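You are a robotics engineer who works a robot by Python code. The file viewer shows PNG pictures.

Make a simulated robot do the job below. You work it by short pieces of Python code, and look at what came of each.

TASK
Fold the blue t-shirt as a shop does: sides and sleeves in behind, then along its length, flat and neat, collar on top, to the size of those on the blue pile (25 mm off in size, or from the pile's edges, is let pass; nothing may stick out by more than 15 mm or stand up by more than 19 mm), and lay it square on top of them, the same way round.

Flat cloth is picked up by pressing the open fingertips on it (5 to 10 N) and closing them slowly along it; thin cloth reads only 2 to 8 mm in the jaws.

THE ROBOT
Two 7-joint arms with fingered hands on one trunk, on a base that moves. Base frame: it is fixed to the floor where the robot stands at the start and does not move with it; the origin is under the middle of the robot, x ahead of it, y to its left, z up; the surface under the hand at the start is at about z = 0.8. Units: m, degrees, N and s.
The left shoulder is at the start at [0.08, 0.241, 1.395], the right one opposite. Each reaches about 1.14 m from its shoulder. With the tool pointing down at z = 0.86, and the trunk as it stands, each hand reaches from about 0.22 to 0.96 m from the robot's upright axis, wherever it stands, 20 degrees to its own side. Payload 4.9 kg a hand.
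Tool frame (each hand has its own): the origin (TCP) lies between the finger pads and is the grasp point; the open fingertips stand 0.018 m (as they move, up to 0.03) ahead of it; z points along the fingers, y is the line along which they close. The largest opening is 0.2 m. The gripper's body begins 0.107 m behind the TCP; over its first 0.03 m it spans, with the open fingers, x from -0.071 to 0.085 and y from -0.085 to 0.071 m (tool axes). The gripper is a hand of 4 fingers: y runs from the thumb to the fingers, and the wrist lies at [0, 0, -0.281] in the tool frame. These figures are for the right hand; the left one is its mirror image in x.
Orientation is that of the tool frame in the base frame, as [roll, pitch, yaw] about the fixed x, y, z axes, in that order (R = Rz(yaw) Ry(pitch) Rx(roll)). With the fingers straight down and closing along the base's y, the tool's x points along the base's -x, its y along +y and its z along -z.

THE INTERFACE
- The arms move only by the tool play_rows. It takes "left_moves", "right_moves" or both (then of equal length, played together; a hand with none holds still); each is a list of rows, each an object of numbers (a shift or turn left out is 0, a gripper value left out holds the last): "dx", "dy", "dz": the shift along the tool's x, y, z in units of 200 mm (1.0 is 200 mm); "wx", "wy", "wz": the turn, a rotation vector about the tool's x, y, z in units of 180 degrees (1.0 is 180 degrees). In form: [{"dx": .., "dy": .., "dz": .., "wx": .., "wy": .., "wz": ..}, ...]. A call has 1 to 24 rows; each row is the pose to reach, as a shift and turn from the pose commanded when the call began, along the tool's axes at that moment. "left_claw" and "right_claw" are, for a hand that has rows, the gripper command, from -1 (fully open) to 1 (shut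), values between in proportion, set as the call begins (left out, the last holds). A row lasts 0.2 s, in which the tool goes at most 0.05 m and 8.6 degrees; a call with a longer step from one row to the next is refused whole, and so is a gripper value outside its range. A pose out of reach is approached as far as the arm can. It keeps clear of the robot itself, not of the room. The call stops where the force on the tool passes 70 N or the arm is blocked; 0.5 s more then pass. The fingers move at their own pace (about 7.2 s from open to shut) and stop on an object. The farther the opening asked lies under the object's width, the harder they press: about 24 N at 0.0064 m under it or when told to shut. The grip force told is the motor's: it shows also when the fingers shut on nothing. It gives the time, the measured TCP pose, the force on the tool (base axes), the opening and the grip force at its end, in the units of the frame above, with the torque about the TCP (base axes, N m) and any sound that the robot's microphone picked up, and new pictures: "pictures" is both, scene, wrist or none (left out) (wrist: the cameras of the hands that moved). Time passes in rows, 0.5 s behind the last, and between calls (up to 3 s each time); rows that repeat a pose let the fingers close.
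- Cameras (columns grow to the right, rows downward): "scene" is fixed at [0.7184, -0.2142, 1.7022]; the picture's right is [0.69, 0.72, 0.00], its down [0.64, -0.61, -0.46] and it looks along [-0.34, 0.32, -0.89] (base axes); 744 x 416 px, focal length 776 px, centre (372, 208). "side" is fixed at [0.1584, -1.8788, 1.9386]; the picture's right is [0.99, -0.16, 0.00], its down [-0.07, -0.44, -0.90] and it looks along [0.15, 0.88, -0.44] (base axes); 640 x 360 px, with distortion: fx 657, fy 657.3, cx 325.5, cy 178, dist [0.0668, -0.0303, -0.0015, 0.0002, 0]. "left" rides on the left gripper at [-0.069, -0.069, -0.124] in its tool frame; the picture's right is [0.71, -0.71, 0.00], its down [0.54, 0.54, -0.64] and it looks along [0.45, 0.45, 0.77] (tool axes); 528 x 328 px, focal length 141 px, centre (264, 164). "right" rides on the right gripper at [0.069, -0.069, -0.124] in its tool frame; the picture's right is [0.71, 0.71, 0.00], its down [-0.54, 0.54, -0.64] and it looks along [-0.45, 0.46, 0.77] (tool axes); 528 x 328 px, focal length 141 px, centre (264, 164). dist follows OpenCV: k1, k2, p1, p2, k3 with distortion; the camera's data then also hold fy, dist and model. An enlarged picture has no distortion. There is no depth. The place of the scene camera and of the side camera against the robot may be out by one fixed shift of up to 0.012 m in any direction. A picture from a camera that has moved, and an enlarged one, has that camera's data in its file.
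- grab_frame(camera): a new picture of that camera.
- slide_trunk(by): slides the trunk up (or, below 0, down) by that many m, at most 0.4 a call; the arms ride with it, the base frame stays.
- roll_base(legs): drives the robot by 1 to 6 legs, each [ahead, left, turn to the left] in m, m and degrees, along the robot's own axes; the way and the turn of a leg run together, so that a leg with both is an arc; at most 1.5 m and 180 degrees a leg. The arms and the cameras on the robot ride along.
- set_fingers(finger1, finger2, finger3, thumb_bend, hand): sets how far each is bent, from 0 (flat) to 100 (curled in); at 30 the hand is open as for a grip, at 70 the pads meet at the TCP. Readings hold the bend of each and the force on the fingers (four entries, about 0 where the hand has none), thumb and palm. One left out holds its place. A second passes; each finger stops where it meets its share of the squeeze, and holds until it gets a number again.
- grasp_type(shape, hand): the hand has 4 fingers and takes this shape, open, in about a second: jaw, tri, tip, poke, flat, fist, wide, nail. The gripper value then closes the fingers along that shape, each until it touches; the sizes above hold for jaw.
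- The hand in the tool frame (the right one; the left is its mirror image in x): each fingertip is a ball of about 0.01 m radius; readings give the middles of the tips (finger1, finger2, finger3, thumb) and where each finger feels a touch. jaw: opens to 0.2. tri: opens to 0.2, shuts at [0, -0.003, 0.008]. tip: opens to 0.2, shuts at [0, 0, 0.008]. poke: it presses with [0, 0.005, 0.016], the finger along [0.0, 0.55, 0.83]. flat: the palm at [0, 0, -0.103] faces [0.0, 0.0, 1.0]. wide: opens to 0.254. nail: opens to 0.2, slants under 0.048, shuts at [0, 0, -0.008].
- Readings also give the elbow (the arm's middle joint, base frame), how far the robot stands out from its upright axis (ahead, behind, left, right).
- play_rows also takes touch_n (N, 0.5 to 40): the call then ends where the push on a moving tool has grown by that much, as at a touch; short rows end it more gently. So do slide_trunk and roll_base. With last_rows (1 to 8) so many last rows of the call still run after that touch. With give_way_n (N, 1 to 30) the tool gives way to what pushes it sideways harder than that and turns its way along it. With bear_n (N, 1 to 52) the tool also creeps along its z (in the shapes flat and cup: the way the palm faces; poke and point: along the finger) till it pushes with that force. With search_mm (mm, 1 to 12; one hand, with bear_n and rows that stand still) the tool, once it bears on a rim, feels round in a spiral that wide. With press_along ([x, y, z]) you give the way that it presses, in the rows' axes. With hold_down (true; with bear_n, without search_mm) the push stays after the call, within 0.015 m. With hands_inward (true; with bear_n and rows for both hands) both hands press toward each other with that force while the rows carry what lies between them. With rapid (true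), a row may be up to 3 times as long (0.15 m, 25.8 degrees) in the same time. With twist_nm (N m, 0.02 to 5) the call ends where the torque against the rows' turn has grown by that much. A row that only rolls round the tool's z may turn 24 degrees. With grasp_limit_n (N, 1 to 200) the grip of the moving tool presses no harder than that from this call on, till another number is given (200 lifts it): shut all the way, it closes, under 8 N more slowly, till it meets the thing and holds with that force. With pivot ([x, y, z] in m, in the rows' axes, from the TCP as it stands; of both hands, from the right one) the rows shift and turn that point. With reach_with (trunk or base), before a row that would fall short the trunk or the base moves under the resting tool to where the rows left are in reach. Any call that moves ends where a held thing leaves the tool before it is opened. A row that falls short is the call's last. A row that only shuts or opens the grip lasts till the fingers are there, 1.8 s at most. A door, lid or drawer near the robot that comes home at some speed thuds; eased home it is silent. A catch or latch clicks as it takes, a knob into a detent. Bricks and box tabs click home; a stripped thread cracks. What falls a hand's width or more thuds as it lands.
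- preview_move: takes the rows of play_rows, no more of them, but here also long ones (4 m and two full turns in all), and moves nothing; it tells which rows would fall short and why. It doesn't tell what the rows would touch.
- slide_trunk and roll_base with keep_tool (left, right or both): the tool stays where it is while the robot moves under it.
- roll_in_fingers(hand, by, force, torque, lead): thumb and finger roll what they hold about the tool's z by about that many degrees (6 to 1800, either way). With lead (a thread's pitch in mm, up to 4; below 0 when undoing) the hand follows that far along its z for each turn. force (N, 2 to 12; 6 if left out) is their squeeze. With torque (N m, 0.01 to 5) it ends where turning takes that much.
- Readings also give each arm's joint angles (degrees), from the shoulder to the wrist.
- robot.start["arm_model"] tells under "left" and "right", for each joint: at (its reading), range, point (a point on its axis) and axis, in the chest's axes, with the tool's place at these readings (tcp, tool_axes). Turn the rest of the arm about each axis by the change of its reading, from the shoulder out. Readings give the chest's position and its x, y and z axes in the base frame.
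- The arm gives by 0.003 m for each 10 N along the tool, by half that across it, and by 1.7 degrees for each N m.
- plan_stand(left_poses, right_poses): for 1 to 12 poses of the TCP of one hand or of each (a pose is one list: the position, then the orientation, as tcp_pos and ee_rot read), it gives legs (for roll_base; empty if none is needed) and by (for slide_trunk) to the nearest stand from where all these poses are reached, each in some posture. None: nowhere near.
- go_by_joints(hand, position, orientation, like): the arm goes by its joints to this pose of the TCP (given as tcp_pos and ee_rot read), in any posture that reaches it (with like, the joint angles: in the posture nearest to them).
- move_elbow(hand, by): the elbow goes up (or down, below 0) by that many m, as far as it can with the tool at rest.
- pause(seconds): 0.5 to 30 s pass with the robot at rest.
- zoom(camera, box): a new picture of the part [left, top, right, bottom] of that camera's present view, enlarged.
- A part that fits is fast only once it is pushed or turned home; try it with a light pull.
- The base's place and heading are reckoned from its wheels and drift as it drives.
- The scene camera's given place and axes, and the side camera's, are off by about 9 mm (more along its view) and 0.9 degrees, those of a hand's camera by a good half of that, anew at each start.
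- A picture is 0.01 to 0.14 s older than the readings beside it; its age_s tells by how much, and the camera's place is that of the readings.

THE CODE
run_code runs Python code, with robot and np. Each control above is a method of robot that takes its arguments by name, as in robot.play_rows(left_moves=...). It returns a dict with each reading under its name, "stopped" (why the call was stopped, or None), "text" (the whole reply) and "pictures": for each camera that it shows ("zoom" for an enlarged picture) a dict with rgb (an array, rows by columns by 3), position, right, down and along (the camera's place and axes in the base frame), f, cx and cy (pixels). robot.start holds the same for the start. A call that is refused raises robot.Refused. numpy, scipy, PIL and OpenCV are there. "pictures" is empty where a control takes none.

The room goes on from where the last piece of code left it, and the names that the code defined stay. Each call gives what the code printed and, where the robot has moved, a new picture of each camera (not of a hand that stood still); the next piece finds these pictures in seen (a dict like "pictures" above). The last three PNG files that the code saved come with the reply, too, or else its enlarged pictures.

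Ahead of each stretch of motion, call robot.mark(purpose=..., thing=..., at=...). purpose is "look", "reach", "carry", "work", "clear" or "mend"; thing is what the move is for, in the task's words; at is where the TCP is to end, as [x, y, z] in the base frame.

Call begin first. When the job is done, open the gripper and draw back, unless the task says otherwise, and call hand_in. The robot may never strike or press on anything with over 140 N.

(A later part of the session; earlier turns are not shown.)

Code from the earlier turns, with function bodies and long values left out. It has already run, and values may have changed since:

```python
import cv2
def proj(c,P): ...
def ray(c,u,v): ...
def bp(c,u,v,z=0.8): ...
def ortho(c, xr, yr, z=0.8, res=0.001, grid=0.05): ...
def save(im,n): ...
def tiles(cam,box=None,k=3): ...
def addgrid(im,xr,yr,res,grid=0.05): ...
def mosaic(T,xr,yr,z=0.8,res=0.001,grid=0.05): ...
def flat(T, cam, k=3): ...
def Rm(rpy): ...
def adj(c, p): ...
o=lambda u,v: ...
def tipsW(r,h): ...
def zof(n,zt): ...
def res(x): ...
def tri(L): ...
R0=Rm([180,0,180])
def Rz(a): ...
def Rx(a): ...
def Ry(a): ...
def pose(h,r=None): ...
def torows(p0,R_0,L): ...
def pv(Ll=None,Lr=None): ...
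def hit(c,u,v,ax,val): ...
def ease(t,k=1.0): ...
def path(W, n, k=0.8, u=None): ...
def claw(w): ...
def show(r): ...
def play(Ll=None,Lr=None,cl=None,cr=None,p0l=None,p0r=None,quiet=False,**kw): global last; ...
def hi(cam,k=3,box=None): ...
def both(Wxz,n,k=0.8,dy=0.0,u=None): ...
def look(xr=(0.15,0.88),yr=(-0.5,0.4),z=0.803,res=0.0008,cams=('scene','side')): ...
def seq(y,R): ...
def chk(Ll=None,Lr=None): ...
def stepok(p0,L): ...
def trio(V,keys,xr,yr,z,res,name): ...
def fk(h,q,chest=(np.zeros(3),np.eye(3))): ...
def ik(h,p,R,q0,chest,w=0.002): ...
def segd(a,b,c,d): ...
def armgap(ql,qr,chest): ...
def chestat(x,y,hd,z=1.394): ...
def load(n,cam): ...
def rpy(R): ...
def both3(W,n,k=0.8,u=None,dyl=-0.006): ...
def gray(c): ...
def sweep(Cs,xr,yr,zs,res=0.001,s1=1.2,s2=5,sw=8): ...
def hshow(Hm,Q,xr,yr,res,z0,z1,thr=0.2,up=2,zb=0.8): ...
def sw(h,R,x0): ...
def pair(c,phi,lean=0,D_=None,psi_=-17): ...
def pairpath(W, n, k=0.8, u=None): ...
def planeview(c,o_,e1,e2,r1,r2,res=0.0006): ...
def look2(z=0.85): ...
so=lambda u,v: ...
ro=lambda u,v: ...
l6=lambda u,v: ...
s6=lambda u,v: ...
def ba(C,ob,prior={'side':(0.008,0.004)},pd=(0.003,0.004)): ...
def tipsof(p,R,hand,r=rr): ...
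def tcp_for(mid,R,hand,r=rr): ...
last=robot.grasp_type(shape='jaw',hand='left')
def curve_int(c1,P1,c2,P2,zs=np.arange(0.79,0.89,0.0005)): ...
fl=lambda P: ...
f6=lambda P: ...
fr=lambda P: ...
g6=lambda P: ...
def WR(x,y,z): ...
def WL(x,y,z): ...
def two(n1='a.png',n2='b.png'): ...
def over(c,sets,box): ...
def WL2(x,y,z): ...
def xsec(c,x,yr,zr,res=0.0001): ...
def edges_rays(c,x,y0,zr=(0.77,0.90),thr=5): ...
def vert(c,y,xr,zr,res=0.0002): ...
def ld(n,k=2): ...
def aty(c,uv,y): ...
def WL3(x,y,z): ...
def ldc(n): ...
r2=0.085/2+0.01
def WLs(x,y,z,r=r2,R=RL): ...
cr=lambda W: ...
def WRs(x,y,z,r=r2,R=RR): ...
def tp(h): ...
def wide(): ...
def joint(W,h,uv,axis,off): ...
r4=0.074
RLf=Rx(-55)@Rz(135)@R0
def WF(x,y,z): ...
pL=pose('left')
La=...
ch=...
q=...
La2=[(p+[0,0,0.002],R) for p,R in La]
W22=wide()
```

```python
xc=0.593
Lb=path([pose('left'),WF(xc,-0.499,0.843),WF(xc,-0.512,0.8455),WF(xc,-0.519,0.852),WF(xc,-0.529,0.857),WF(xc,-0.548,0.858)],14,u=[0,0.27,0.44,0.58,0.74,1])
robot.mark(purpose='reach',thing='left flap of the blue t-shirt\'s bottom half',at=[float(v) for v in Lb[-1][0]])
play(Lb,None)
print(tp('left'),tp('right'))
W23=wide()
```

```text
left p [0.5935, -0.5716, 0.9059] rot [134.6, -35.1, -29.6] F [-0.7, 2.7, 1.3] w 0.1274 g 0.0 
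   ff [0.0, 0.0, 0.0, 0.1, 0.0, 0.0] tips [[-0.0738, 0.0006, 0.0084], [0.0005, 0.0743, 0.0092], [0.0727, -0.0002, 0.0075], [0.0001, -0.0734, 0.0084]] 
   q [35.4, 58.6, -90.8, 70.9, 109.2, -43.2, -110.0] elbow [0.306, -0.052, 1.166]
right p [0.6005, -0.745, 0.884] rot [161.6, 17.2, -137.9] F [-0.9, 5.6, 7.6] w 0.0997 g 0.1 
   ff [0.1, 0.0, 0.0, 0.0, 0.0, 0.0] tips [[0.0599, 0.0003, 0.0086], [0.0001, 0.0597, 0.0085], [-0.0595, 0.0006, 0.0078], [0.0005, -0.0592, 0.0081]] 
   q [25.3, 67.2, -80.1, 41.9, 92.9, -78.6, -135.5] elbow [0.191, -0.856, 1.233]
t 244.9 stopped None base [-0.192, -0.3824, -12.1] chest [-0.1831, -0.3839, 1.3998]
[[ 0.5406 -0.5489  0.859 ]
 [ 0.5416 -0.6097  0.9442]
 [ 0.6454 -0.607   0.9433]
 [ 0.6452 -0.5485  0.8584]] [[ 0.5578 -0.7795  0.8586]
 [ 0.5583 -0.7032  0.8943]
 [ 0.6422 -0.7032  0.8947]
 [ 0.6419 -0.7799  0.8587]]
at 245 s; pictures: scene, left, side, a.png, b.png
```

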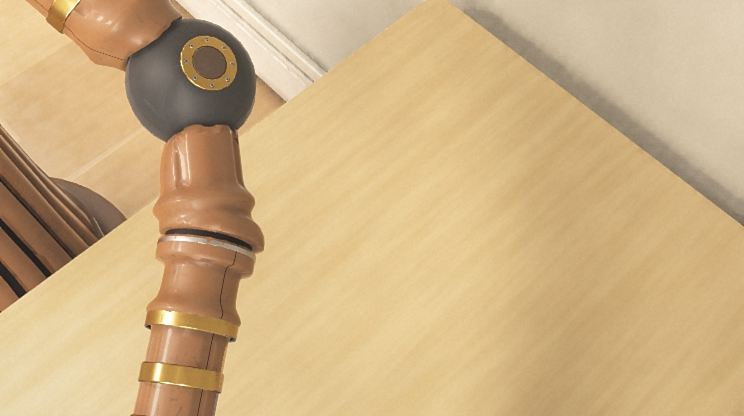

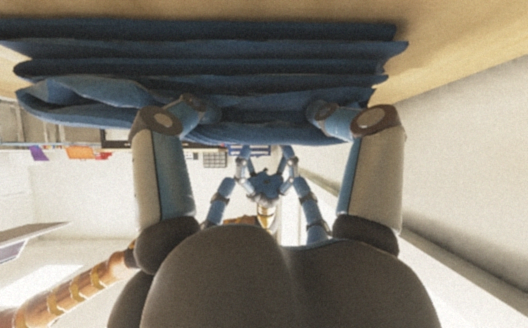

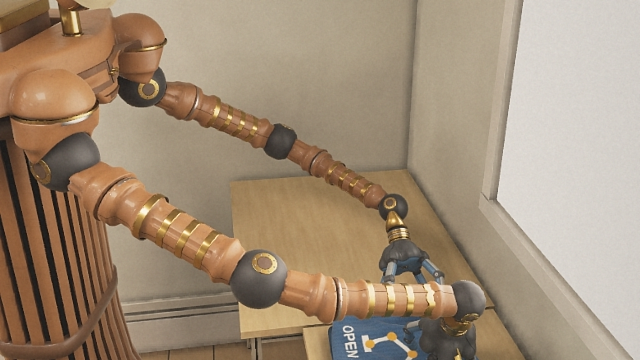

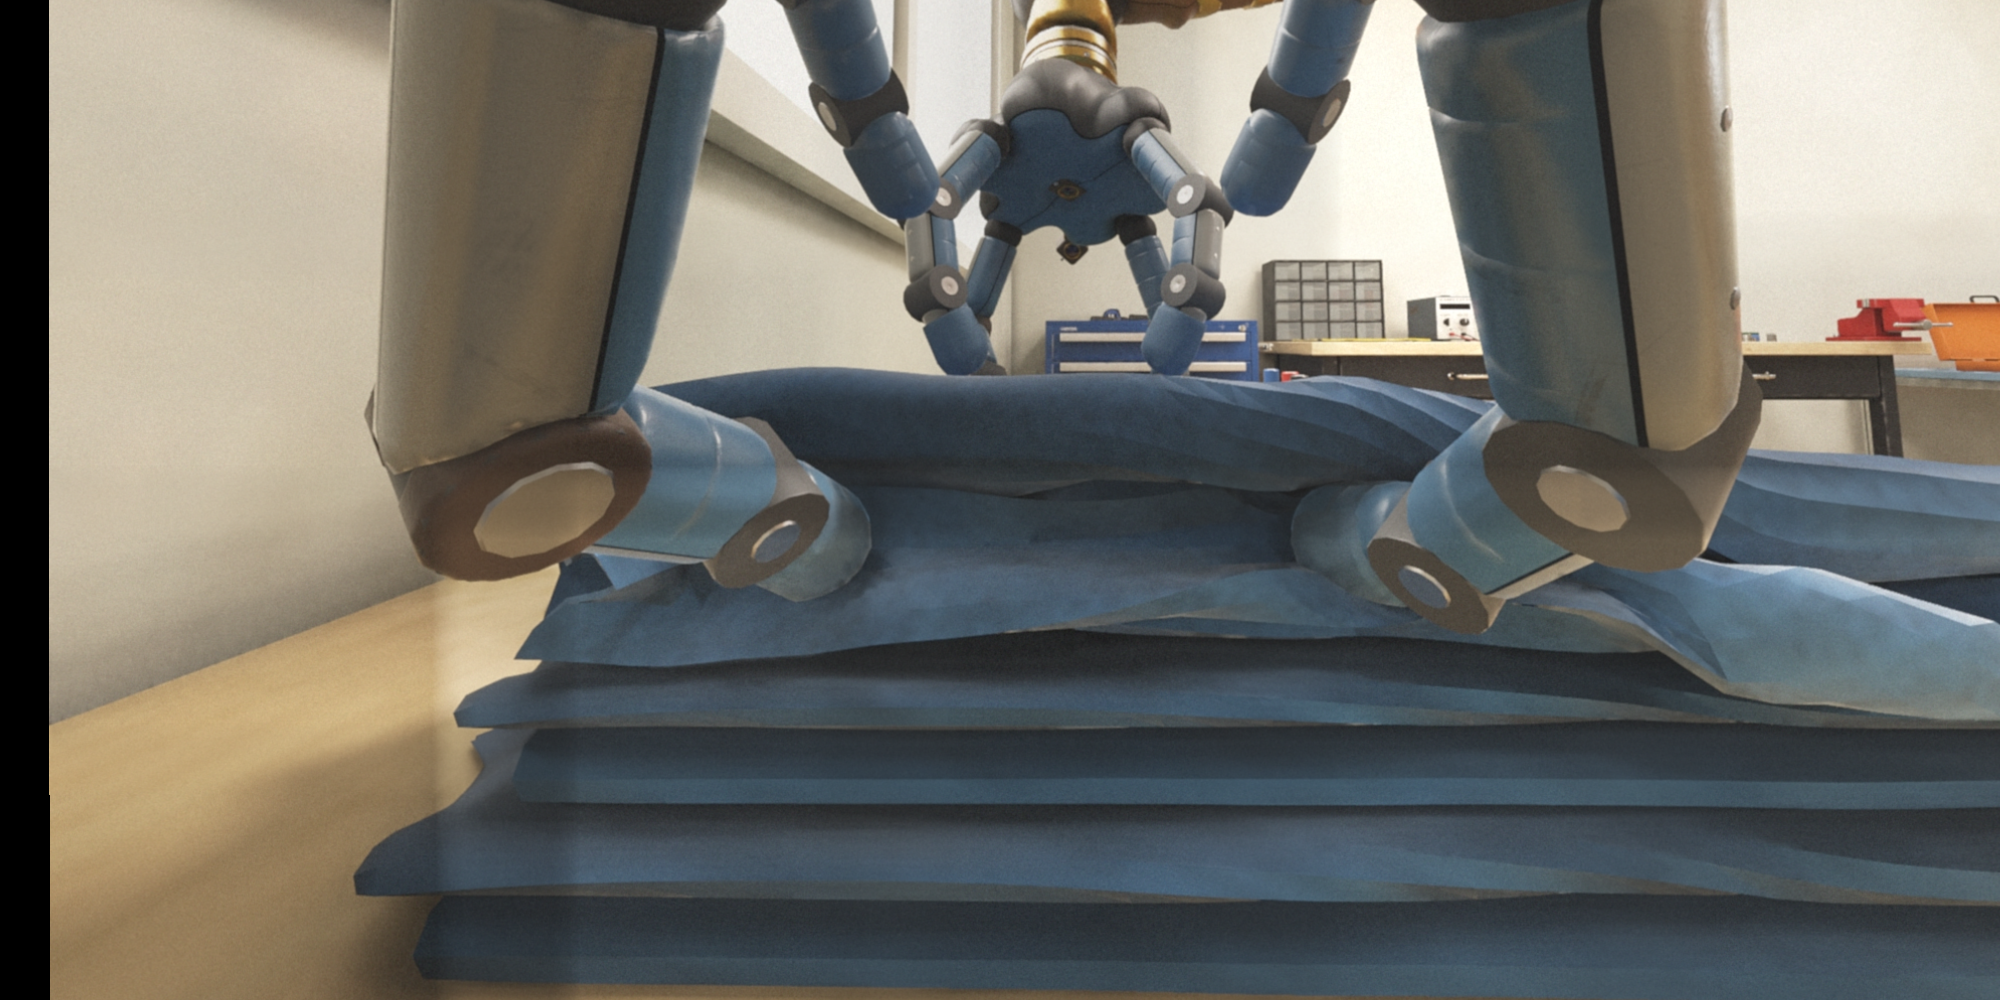

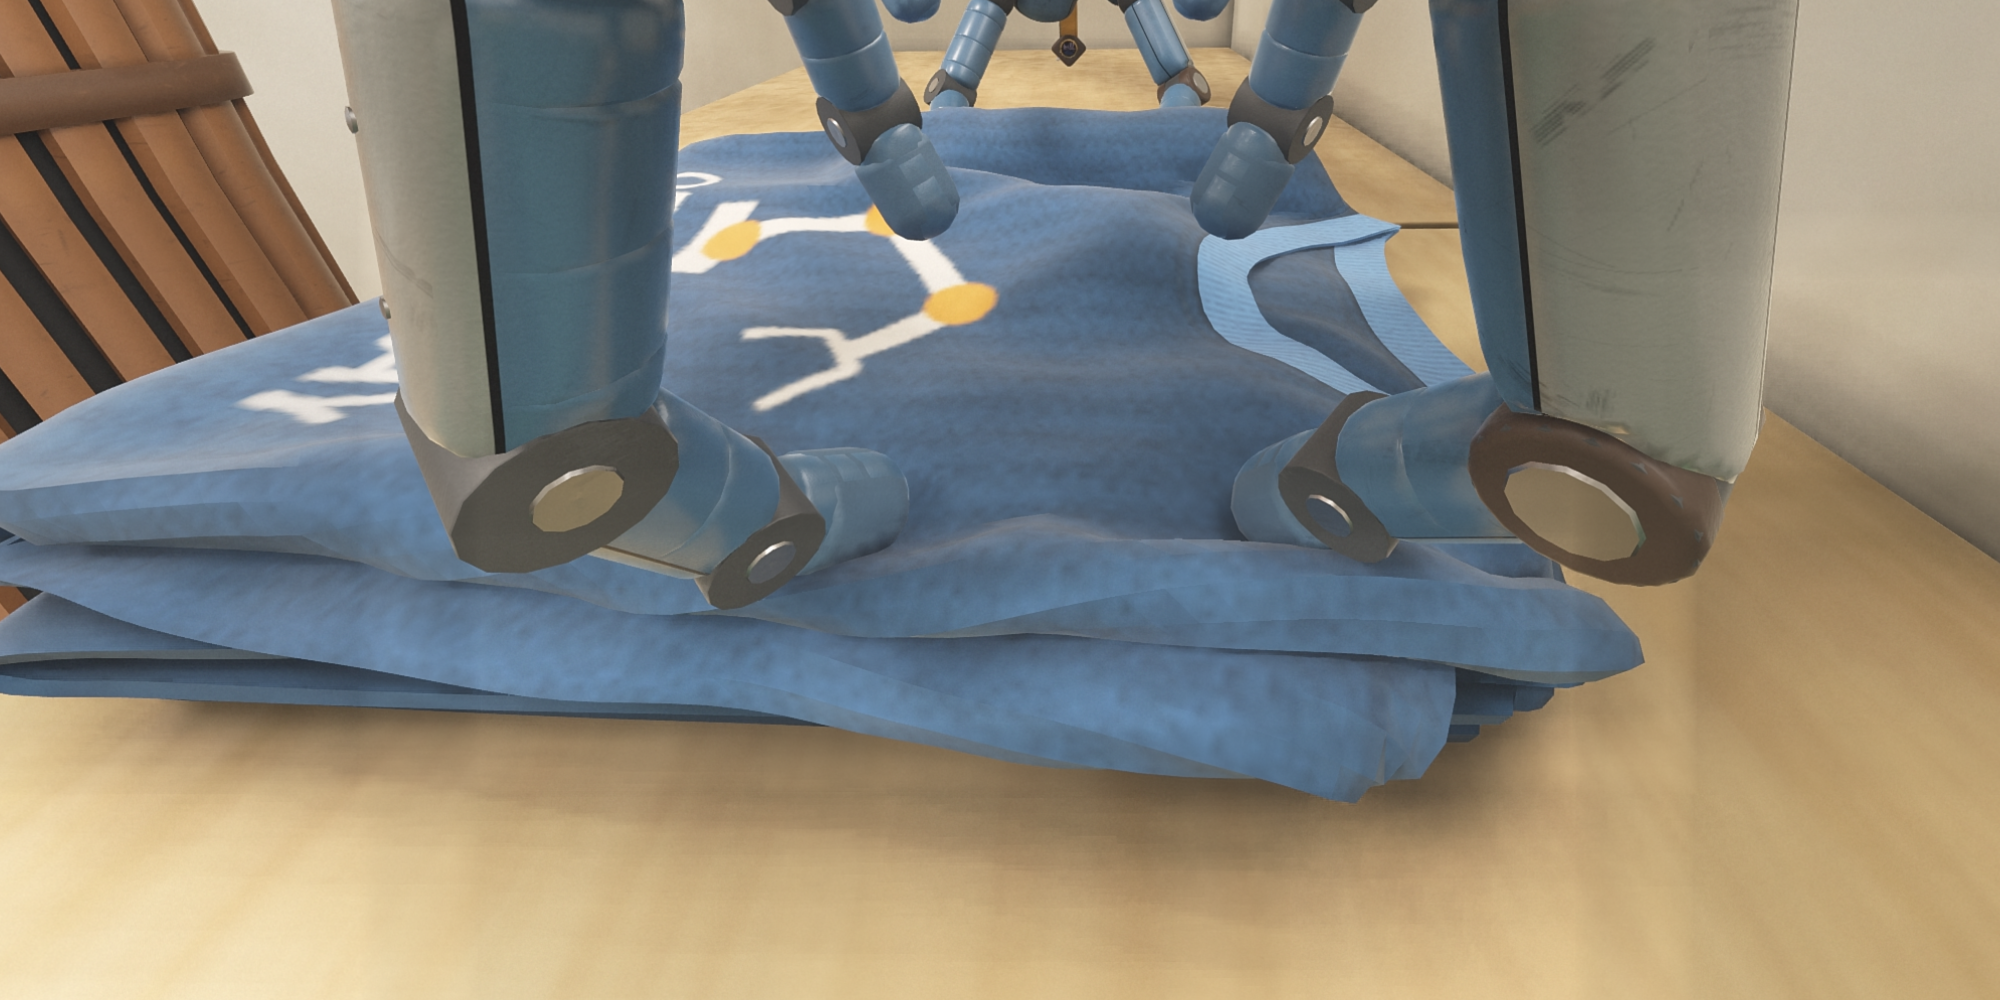

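```python
def slit(n='a.png',box=(190,70,345,150)):
    ims=[hi('left',6,list(box)) for _ in range(3)]
    c=ims[0]; im=np.mean([i['rgb'].astype(float) for i in ims],0)[box[1]*6:box[3]*6,box[0]*6:box[2]*6][::-1,::-1]
    im=np.clip(im/150,0,1)**0.75*255
    save(cv2.resize(im.astype(np.uint8),None,fx=2,fy=2,interpolation=cv2.INTER_CUBIC),n); return c
c=slit()
print(c['position'])
```

```text
[ 0.59368419 -0.40693686  0.89761045]
at 245 s; pictures: a.png
```

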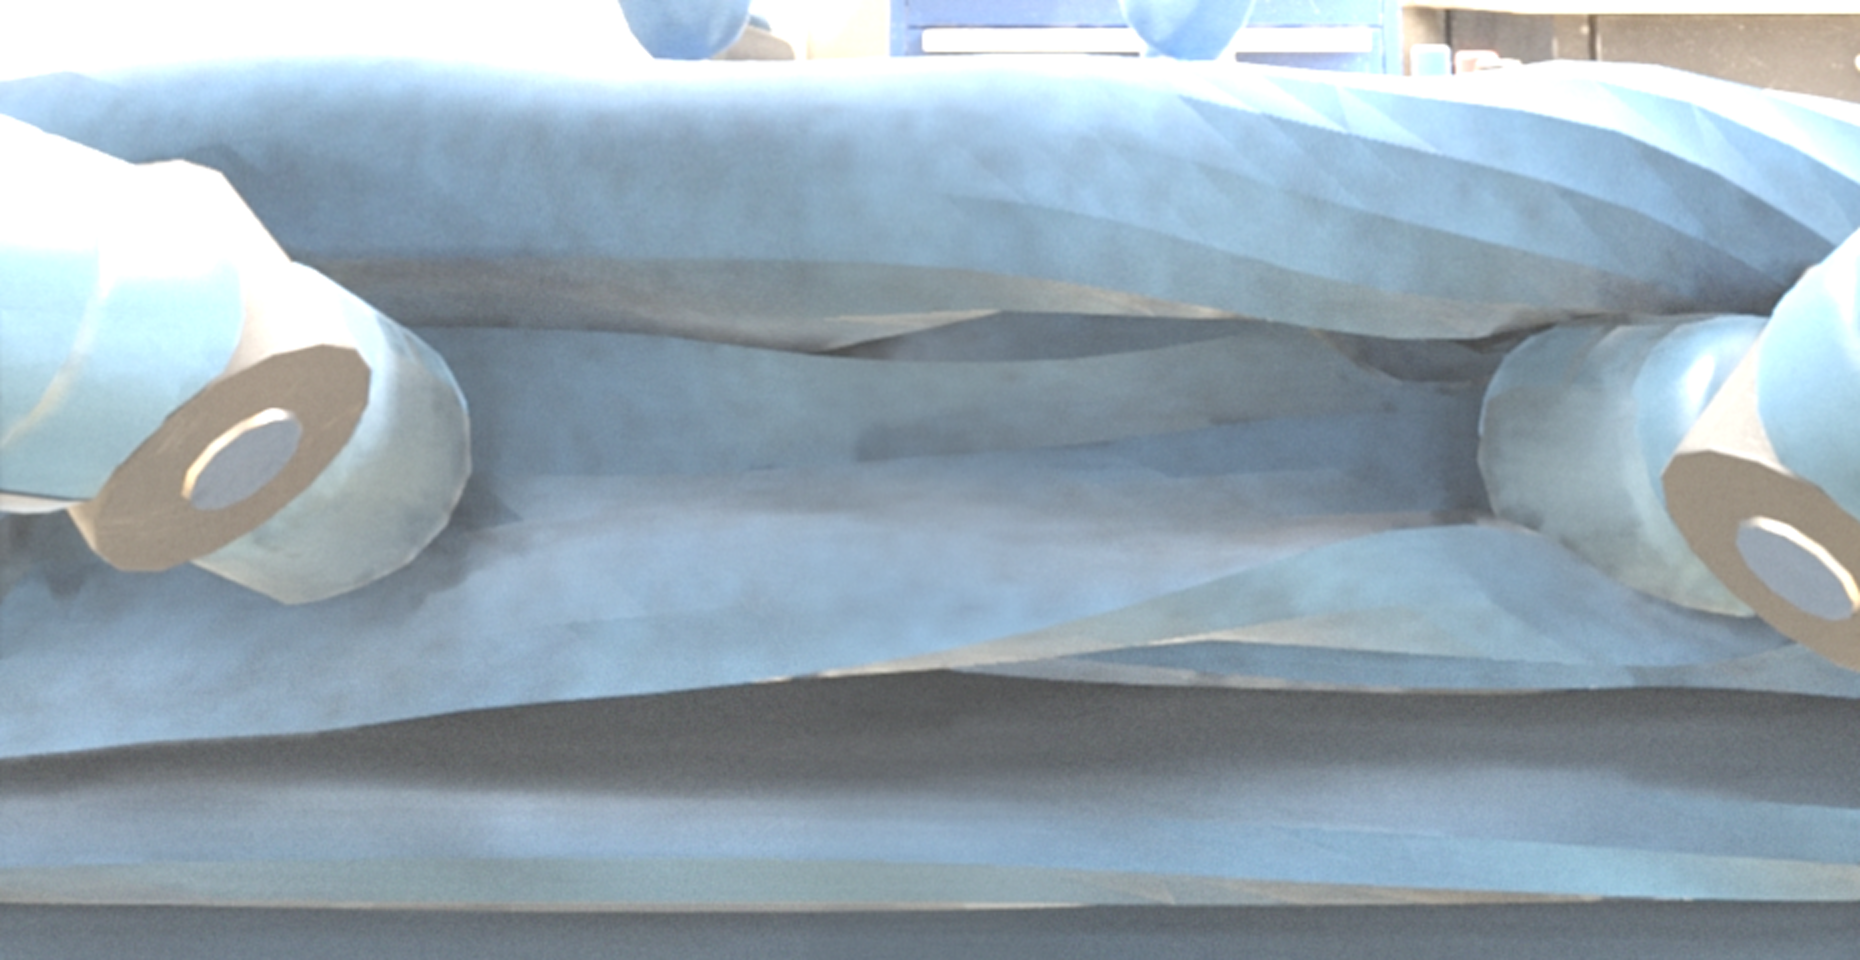

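```python
Lb=path([pose('left'),WF(xc,-0.549,0.869),WF(xc,-0.562,0.874),WF(xc,-0.571,0.864),WF(xc,-0.576,0.8525),WF(xc,-0.581,0.8515)],13,u=[0,0.2,0.42,0.62,0.85,1])
robot.mark(purpose='work',thing='left flap of the blue t-shirt\'s bottom half, lay it flat inward',at=[float(v) for v in Lb[-1][0]])
play(Lb,None)
print(tp('left'),tp('right'))
W24=wide()
```

```text
left p [0.5937, -0.6026, 0.9017] rot [135.6, -35.4, -30.1] F [-1.4, 2.5, 10.0] w 0.1271 g 0.2 
   ff [0.0, 0.1, 0.1, 0.0, 0.2, 0.0] tips [[-0.0719, 0.0015, 0.0083], [0.0005, 0.0743, 0.0092], [0.0727, -0.0002, 0.0075], [0.0, -0.0721, 0.0084]] 
   q [31.3, 59.3, -91.1, 68.5, 109.4, -40.9, -109.1] elbow [0.316, -0.078, 1.172]
right p [0.6003, -0.7449, 0.8842] rot [161.6, 17.2, -137.8] F [-0.4, 5.1, 7.4] w 0.0997 g 0.0 
   ff [0.1, 0.0, 0.0, 0.0, 0.0, 0.0] tips [[0.0599, 0.0003, 0.0086], [0.0001, 0.0597, 0.0085], [-0.0595, 0.0006, 0.0078], [0.0, -0.0603, 0.0075]] 
   q [25.1, 67.2, -80.0, 41.5, 92.9, -78.6, -135.7] elbow [0.192, -0.855, 1.234]
t 248.0 stopped None base [-0.192, -0.3823, -12.1] chest [-0.1841, -0.3834, 1.4003]
[[ 0.542  -0.5806  0.8561]
 [ 0.5414 -0.6411  0.939 ]
 [ 0.6452 -0.6383  0.9393]
 [ 0.6449 -0.5795  0.8557]] [[ 0.5577 -0.7795  0.8588]
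 [ 0.558  -0.7032  0.8945]
 [ 0.642  -0.703   0.8949]
 [ 0.6429 -0.7803  0.8592]]
at 248 s; pictures: scene, left, side, a.png, b.png
```

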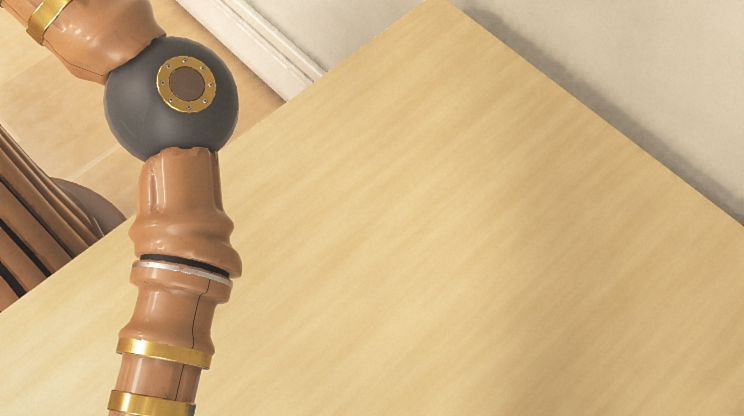

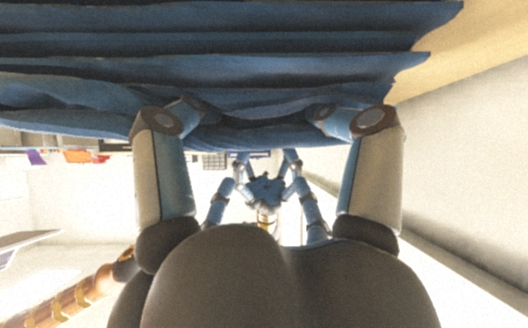

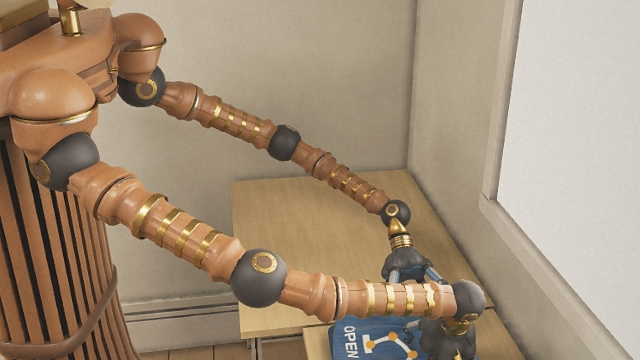

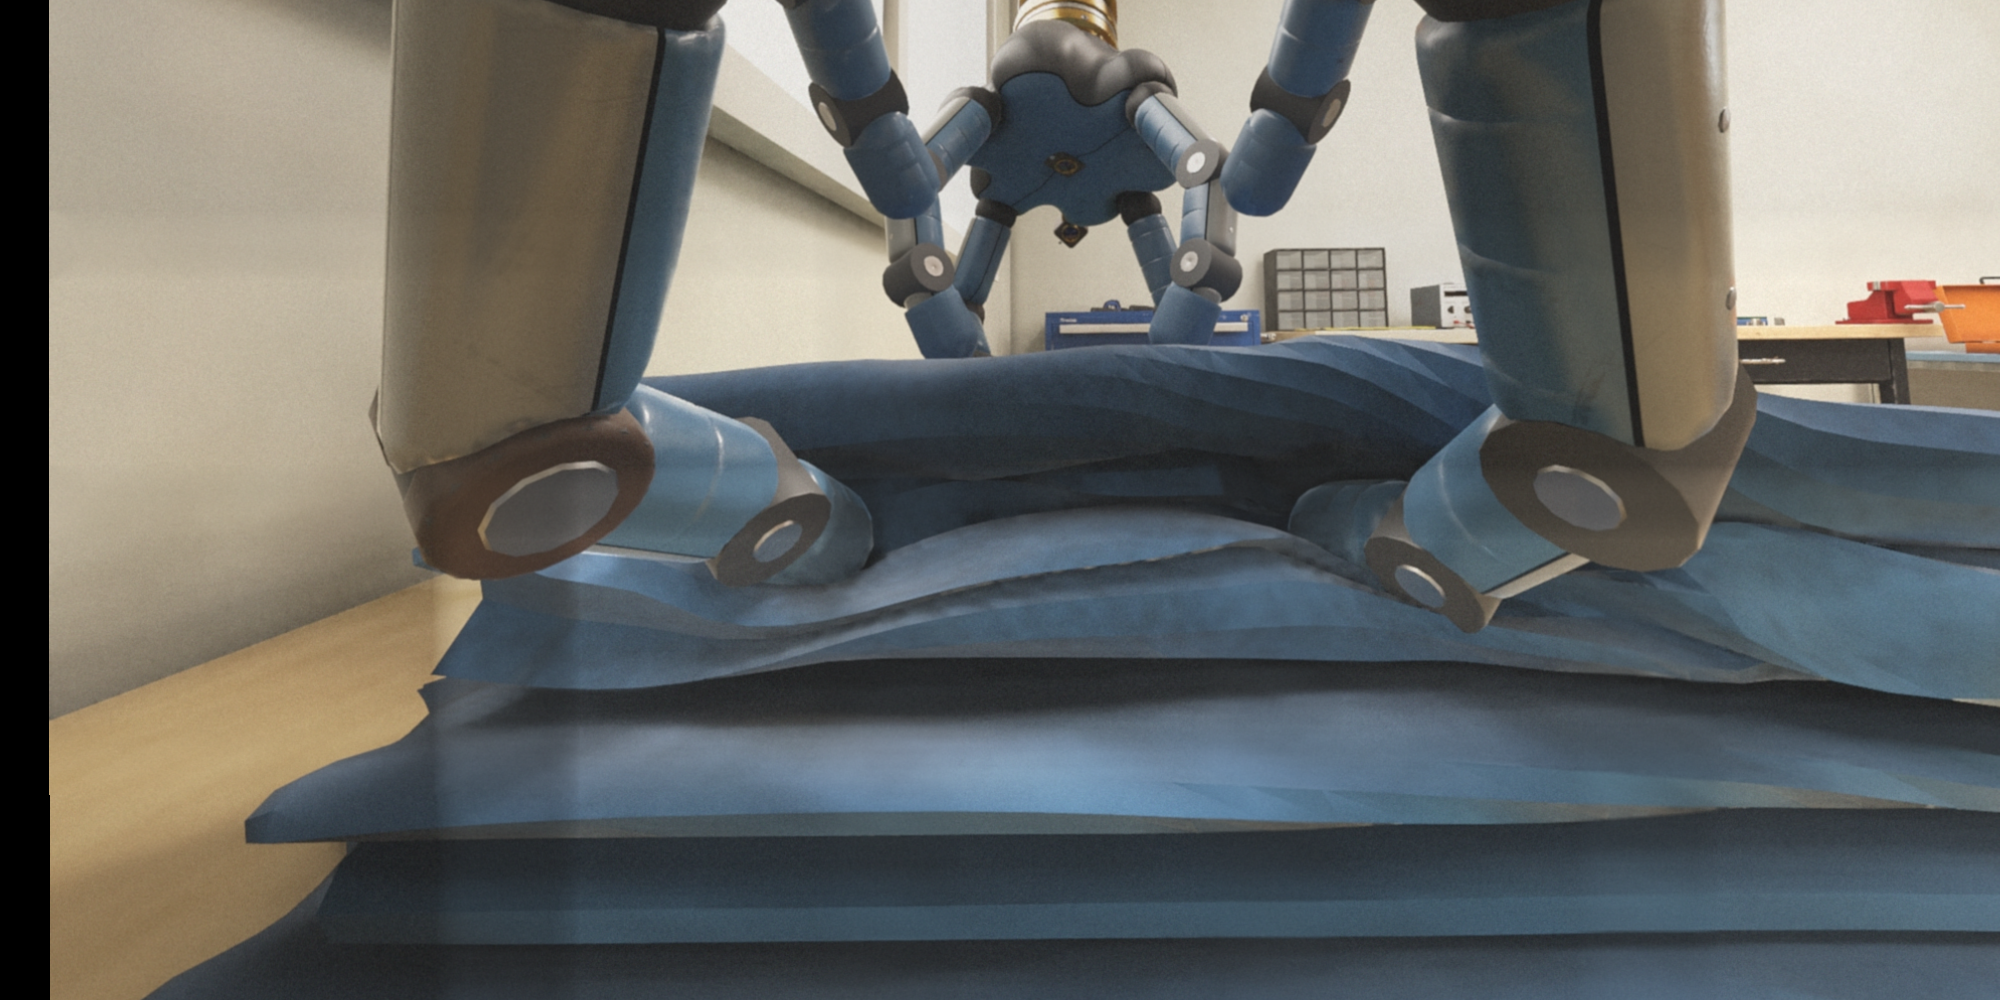

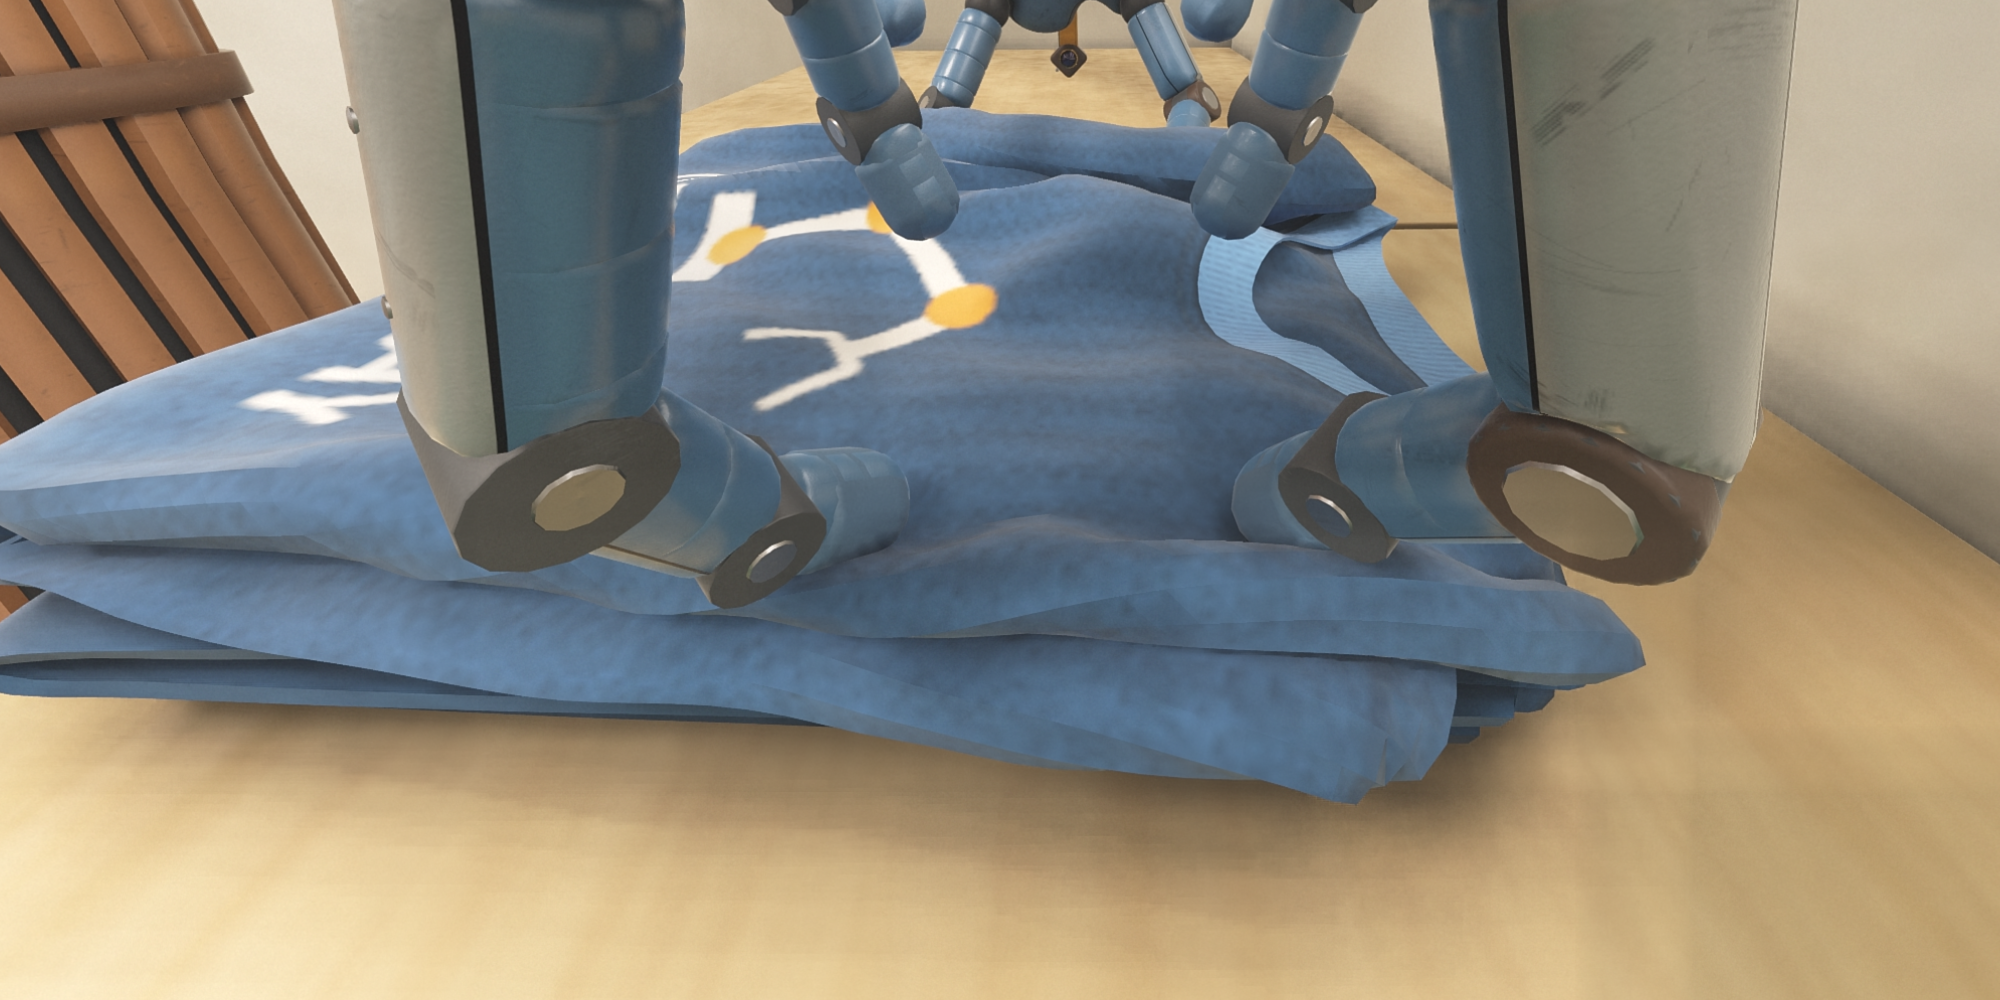

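```python
pL=pose('left')
Lb=path([pL,WF(xc,-0.579,0.872),WF(xc,-0.555,0.874),WF(xc,-0.515,0.868),WF(xc,-0.485,0.862)],13,u=[0,0.18,0.42,0.75,1])
robot.mark(purpose='clear',thing='left flap of the blue t-shirt\'s bottom half',at=[float(v) for v in Lb[-1][0]])
play(Lb,None)
print(tp('left'),tp('right'))
W25=wide()
```

```text
left p [0.5926, -0.5108, 0.9057] rot [133.8, -35.6, -29.5] F [-0.3, 0.6, -0.5] w 0.1284 g 0.1 
   ff [0.1, 0.0, 0.0, 0.0, 0.0, 0.0] tips [[-0.0741, -0.0001, 0.0084], [0.0005, 0.0743, 0.0092], [0.0727, -0.0002, 0.0075], [-0.0004, -0.0744, 0.0081]] 
   q [42.5, 57.5, -91.3, 73.6, 110.4, -46.8, -114.2] elbow [0.285, -0.01, 1.159]
right p [0.6006, -0.7451, 0.884] rot [161.6, 17.2, -137.9] F [-0.9, 5.3, 7.4] w 0.1 g 0.1 
   ff [0.0, 0.0, 0.0, 0.0, 0.1, 0.1] tips [[0.0599, 0.0003, 0.0086], [0.0001, 0.0597, 0.0085], [-0.0595, 0.0006, 0.0078], [0.0003, -0.0587, 0.0077]] 
   q [25.3, 67.2, -80.1, 41.9, 92.9, -78.6, -135.5] elbow [0.191, -0.856, 1.233]
t 251.4 stopped None base [-0.192, -0.3824, -12.1] chest [-0.1831, -0.3836, 1.3997]
[[ 0.5402 -0.488   0.8578]
 [ 0.5404 -0.548   0.9444]
 [ 0.6442 -0.546   0.9437]
 [ 0.6448 -0.4879  0.8572]] [[ 0.5579 -0.7796  0.8586]
 [ 0.5584 -0.7033  0.8943]
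 [ 0.6423 -0.7033  0.8947]
 [ 0.6418 -0.7797  0.8592]]
at 251 s; pictures: scene, left, side, a.png, b.png
```

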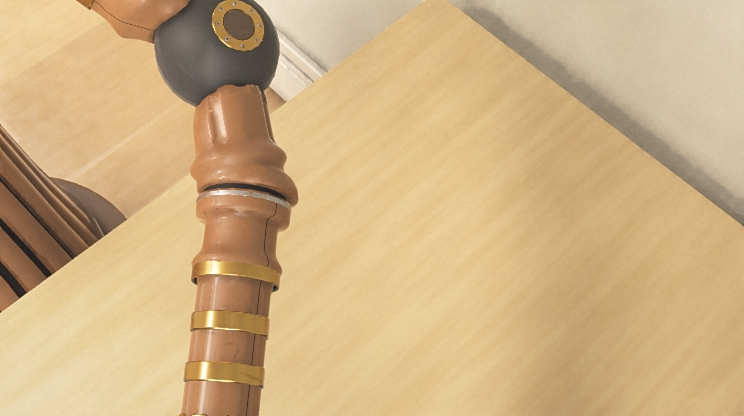

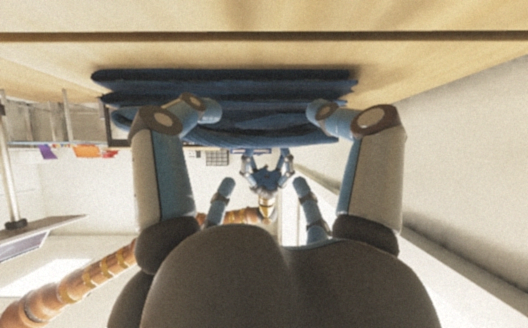

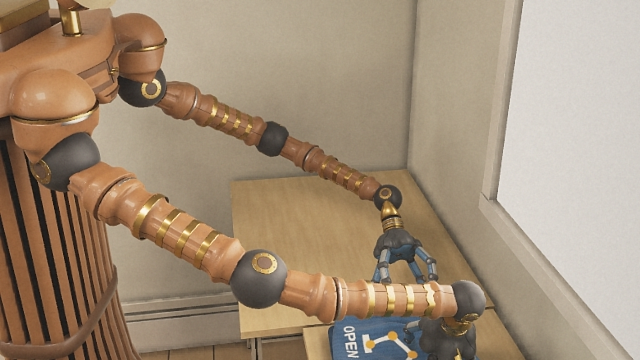

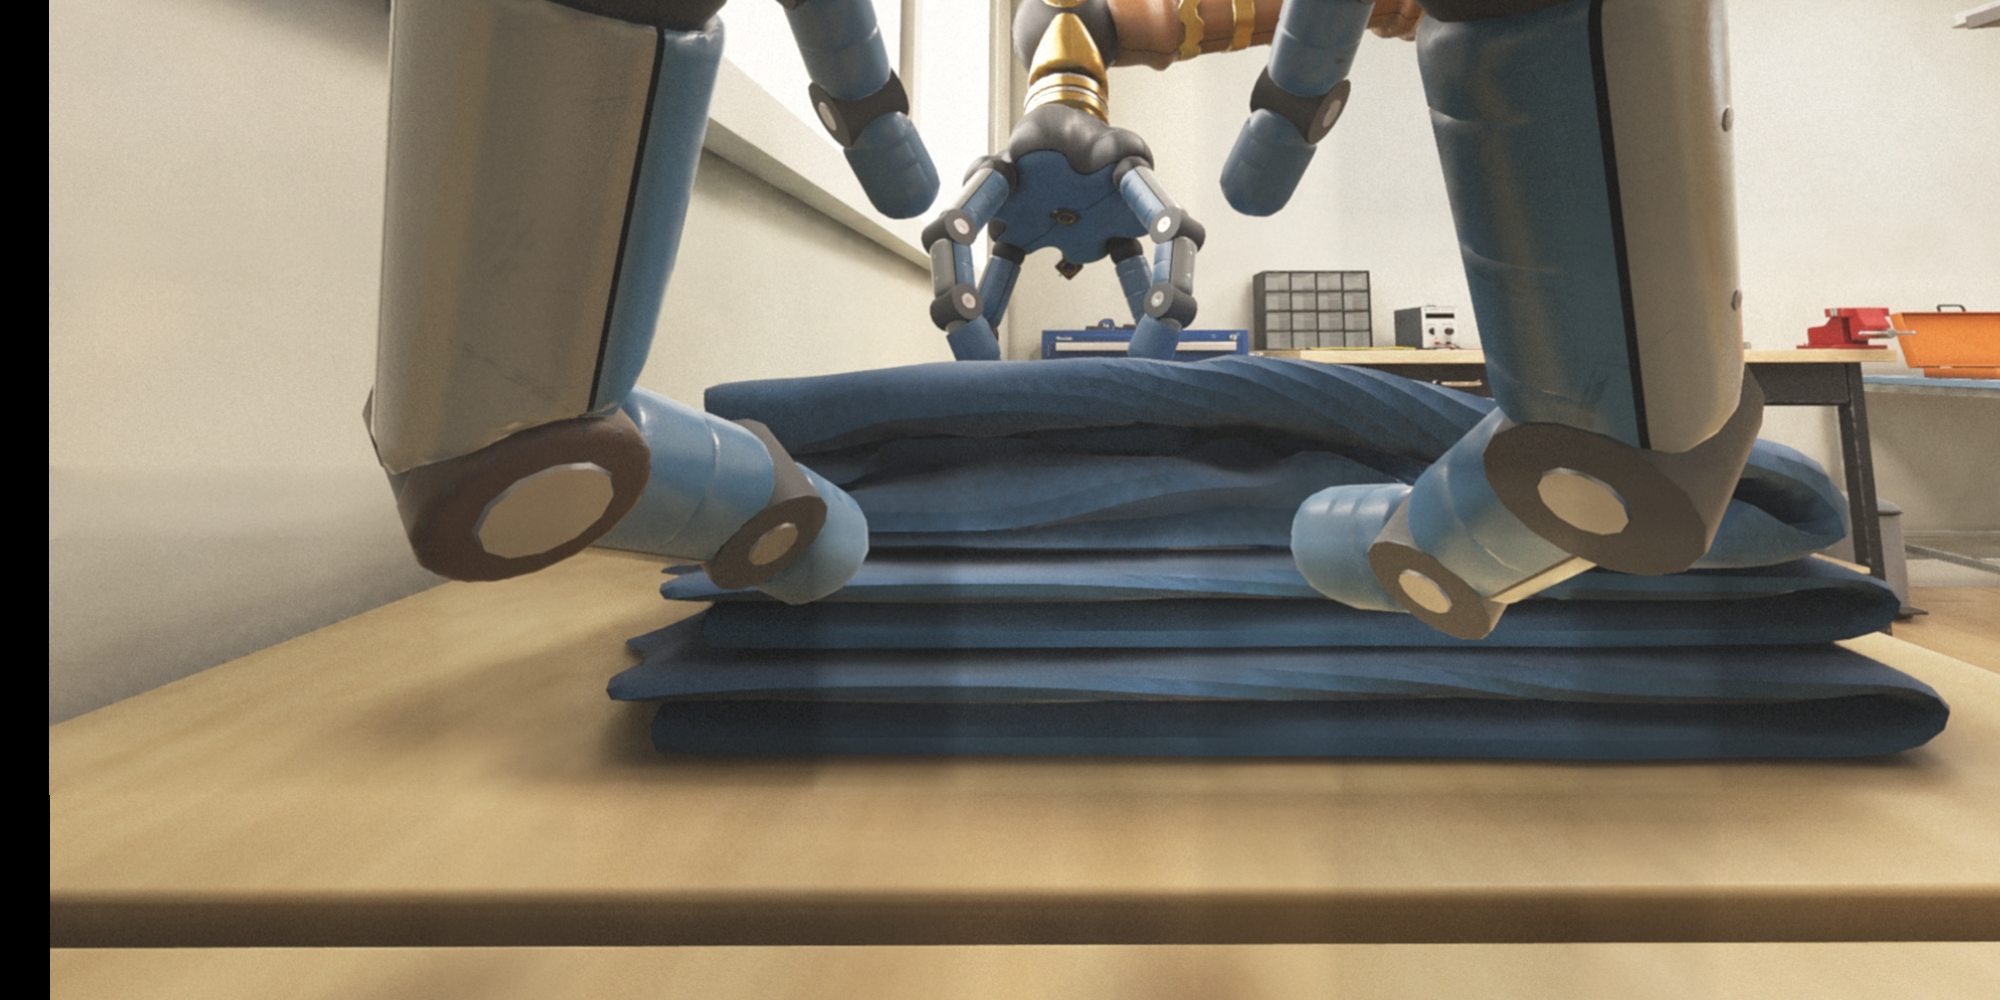

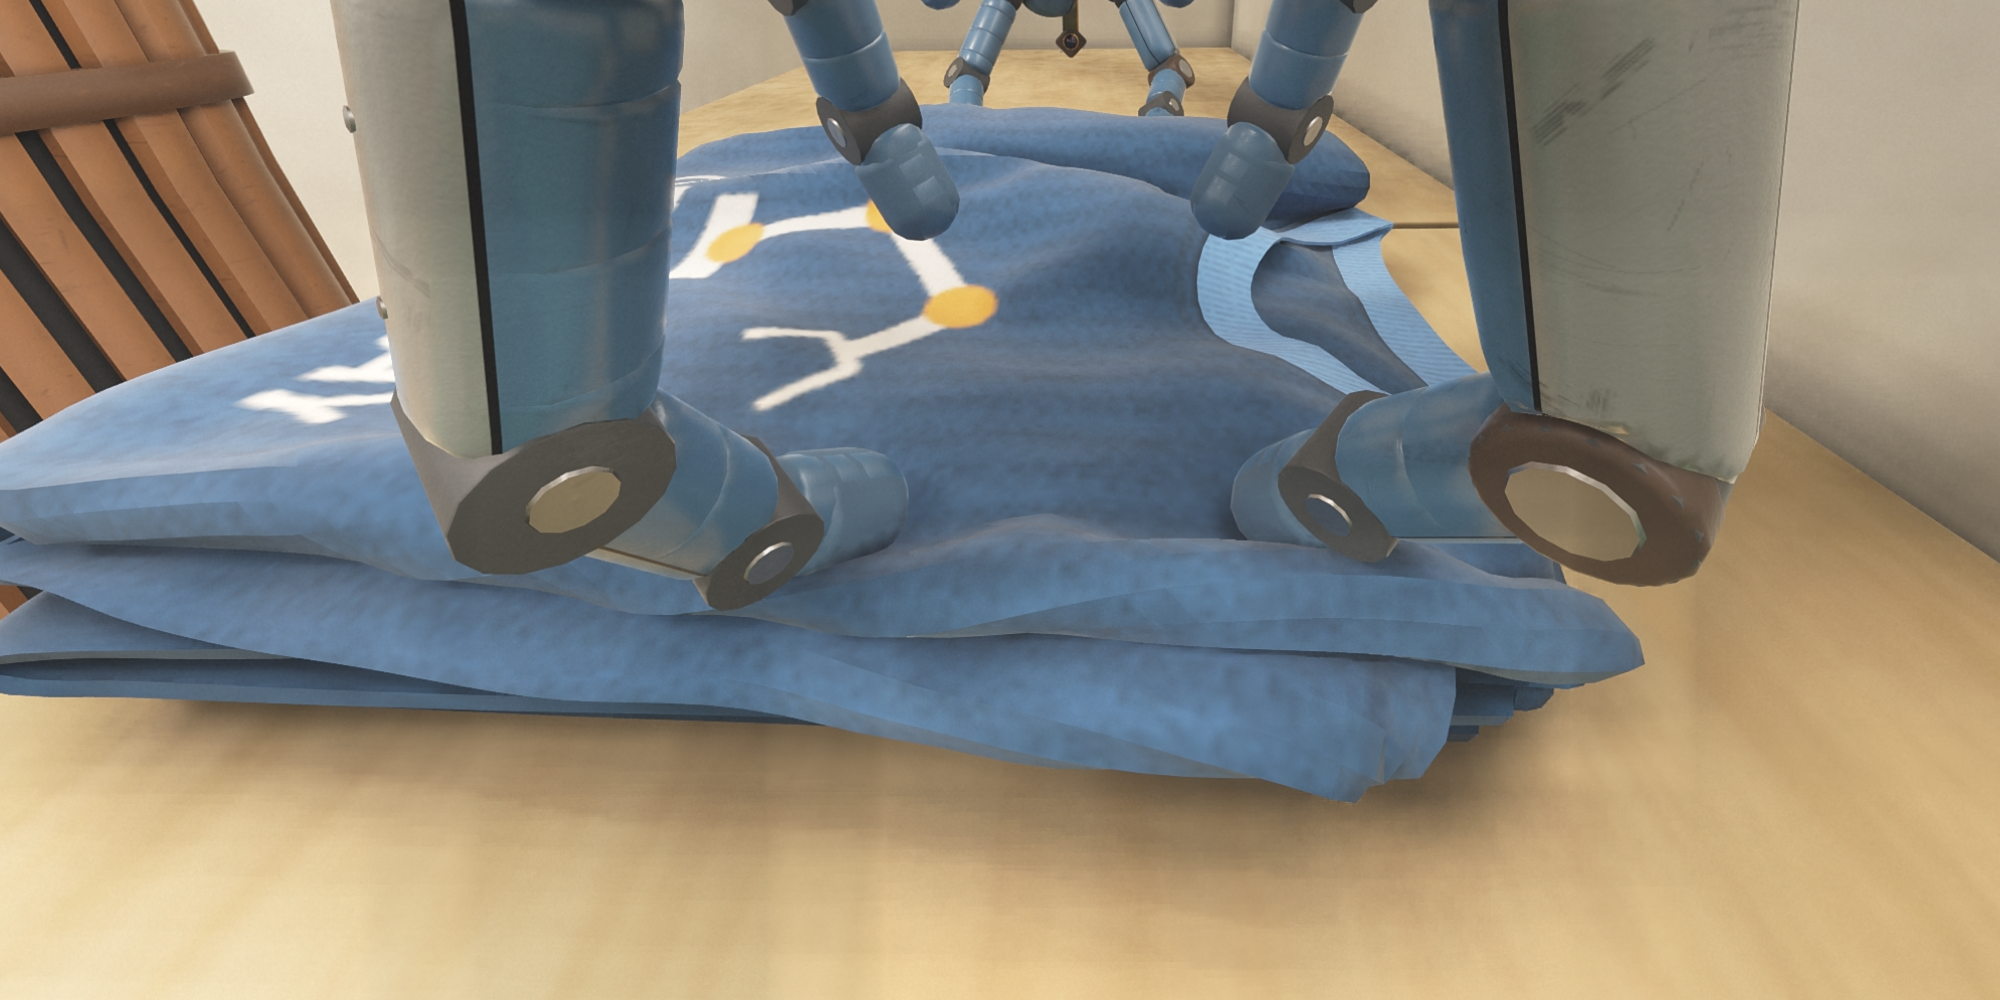

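```python
La=path([pose('left'),(tcp_for([0.595,-0.488,0.895],Rx(-44)@Rz(135)@R0,'left',r4),Rx(-44)@Rz(135)@R0),WLs(0.60,-0.535,0.925,r4)],9,u=[0,0.45,1])
robot.mark(purpose='mend',thing='left edge of the blue t-shirt\'s top half, pushed in',at=[float(v) for v in La[-1][0]])
play(La,None)
print(tp('left'),tp('right'))
W26=wide()
s=hi('side',6,[330,290,500,360]); W26['side']=s
save(np.hstack([ortho(W26['left'],(0.35,0.76),(-0.68,-0.48),z=z,res=0.0004,grid=0.02) for z in (0.845,0.87,0.885)]),'c.png')
```

```text
left p [0.6002, -0.5794, 0.9541] rot [161.9, -17.5, -42.4] F [-1.1, -0.6, 2.6] w 0.1284 g 0.1 
   ff [0.0, 0.0, 0.0, 0.0, 0.0, 0.1] tips [[-0.0741, -0.0001, 0.0084], [0.0005, 0.0743, 0.0092], [0.0727, -0.0002, 0.0075], [-0.0004, -0.0744, 0.0081]] 
   q [23.0, 81.2, -103.1, 72.8, 98.6, -52.9, -77.6] elbow [0.379, -0.121, 1.323]
right p [0.6006, -0.7453, 0.8841] rot [161.6, 17.2, -137.9] F [-1.2, 5.6, 7.4] w 0.0993 g 0.1 
   ff [0.1, 0.0, 0.0, 0.0, 0.0, 0.0] tips [[0.0599, 0.0003, 0.0086], [0.0001, 0.0597, 0.0085], [-0.0595, 0.0006, 0.0078], [0.0003, -0.0587, 0.0077]] 
   q [25.4, 67.2, -80.1, 42.1, 92.8, -78.6, -135.4] elbow [0.191, -0.856, 1.234]
t 253.7 stopped None base [-0.192, -0.3824, -12.1] chest [-0.1827, -0.3845, 1.4003]
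[[ 0.5481 -0.5352  0.9242]
 [ 0.5478 -0.6311  0.9679]
 [ 0.6516 -0.6292  0.9691]
 [ 0.6527 -0.535   0.9246]] [[ 0.5579 -0.7798  0.8587]
 [ 0.5584 -0.7035  0.8944]
 [ 0.6423 -0.7035  0.8948]
 [ 0.6418 -0.7799  0.8593]]
at 254 s; pictures: scene, left, side, a.png, b.png, c.png
```

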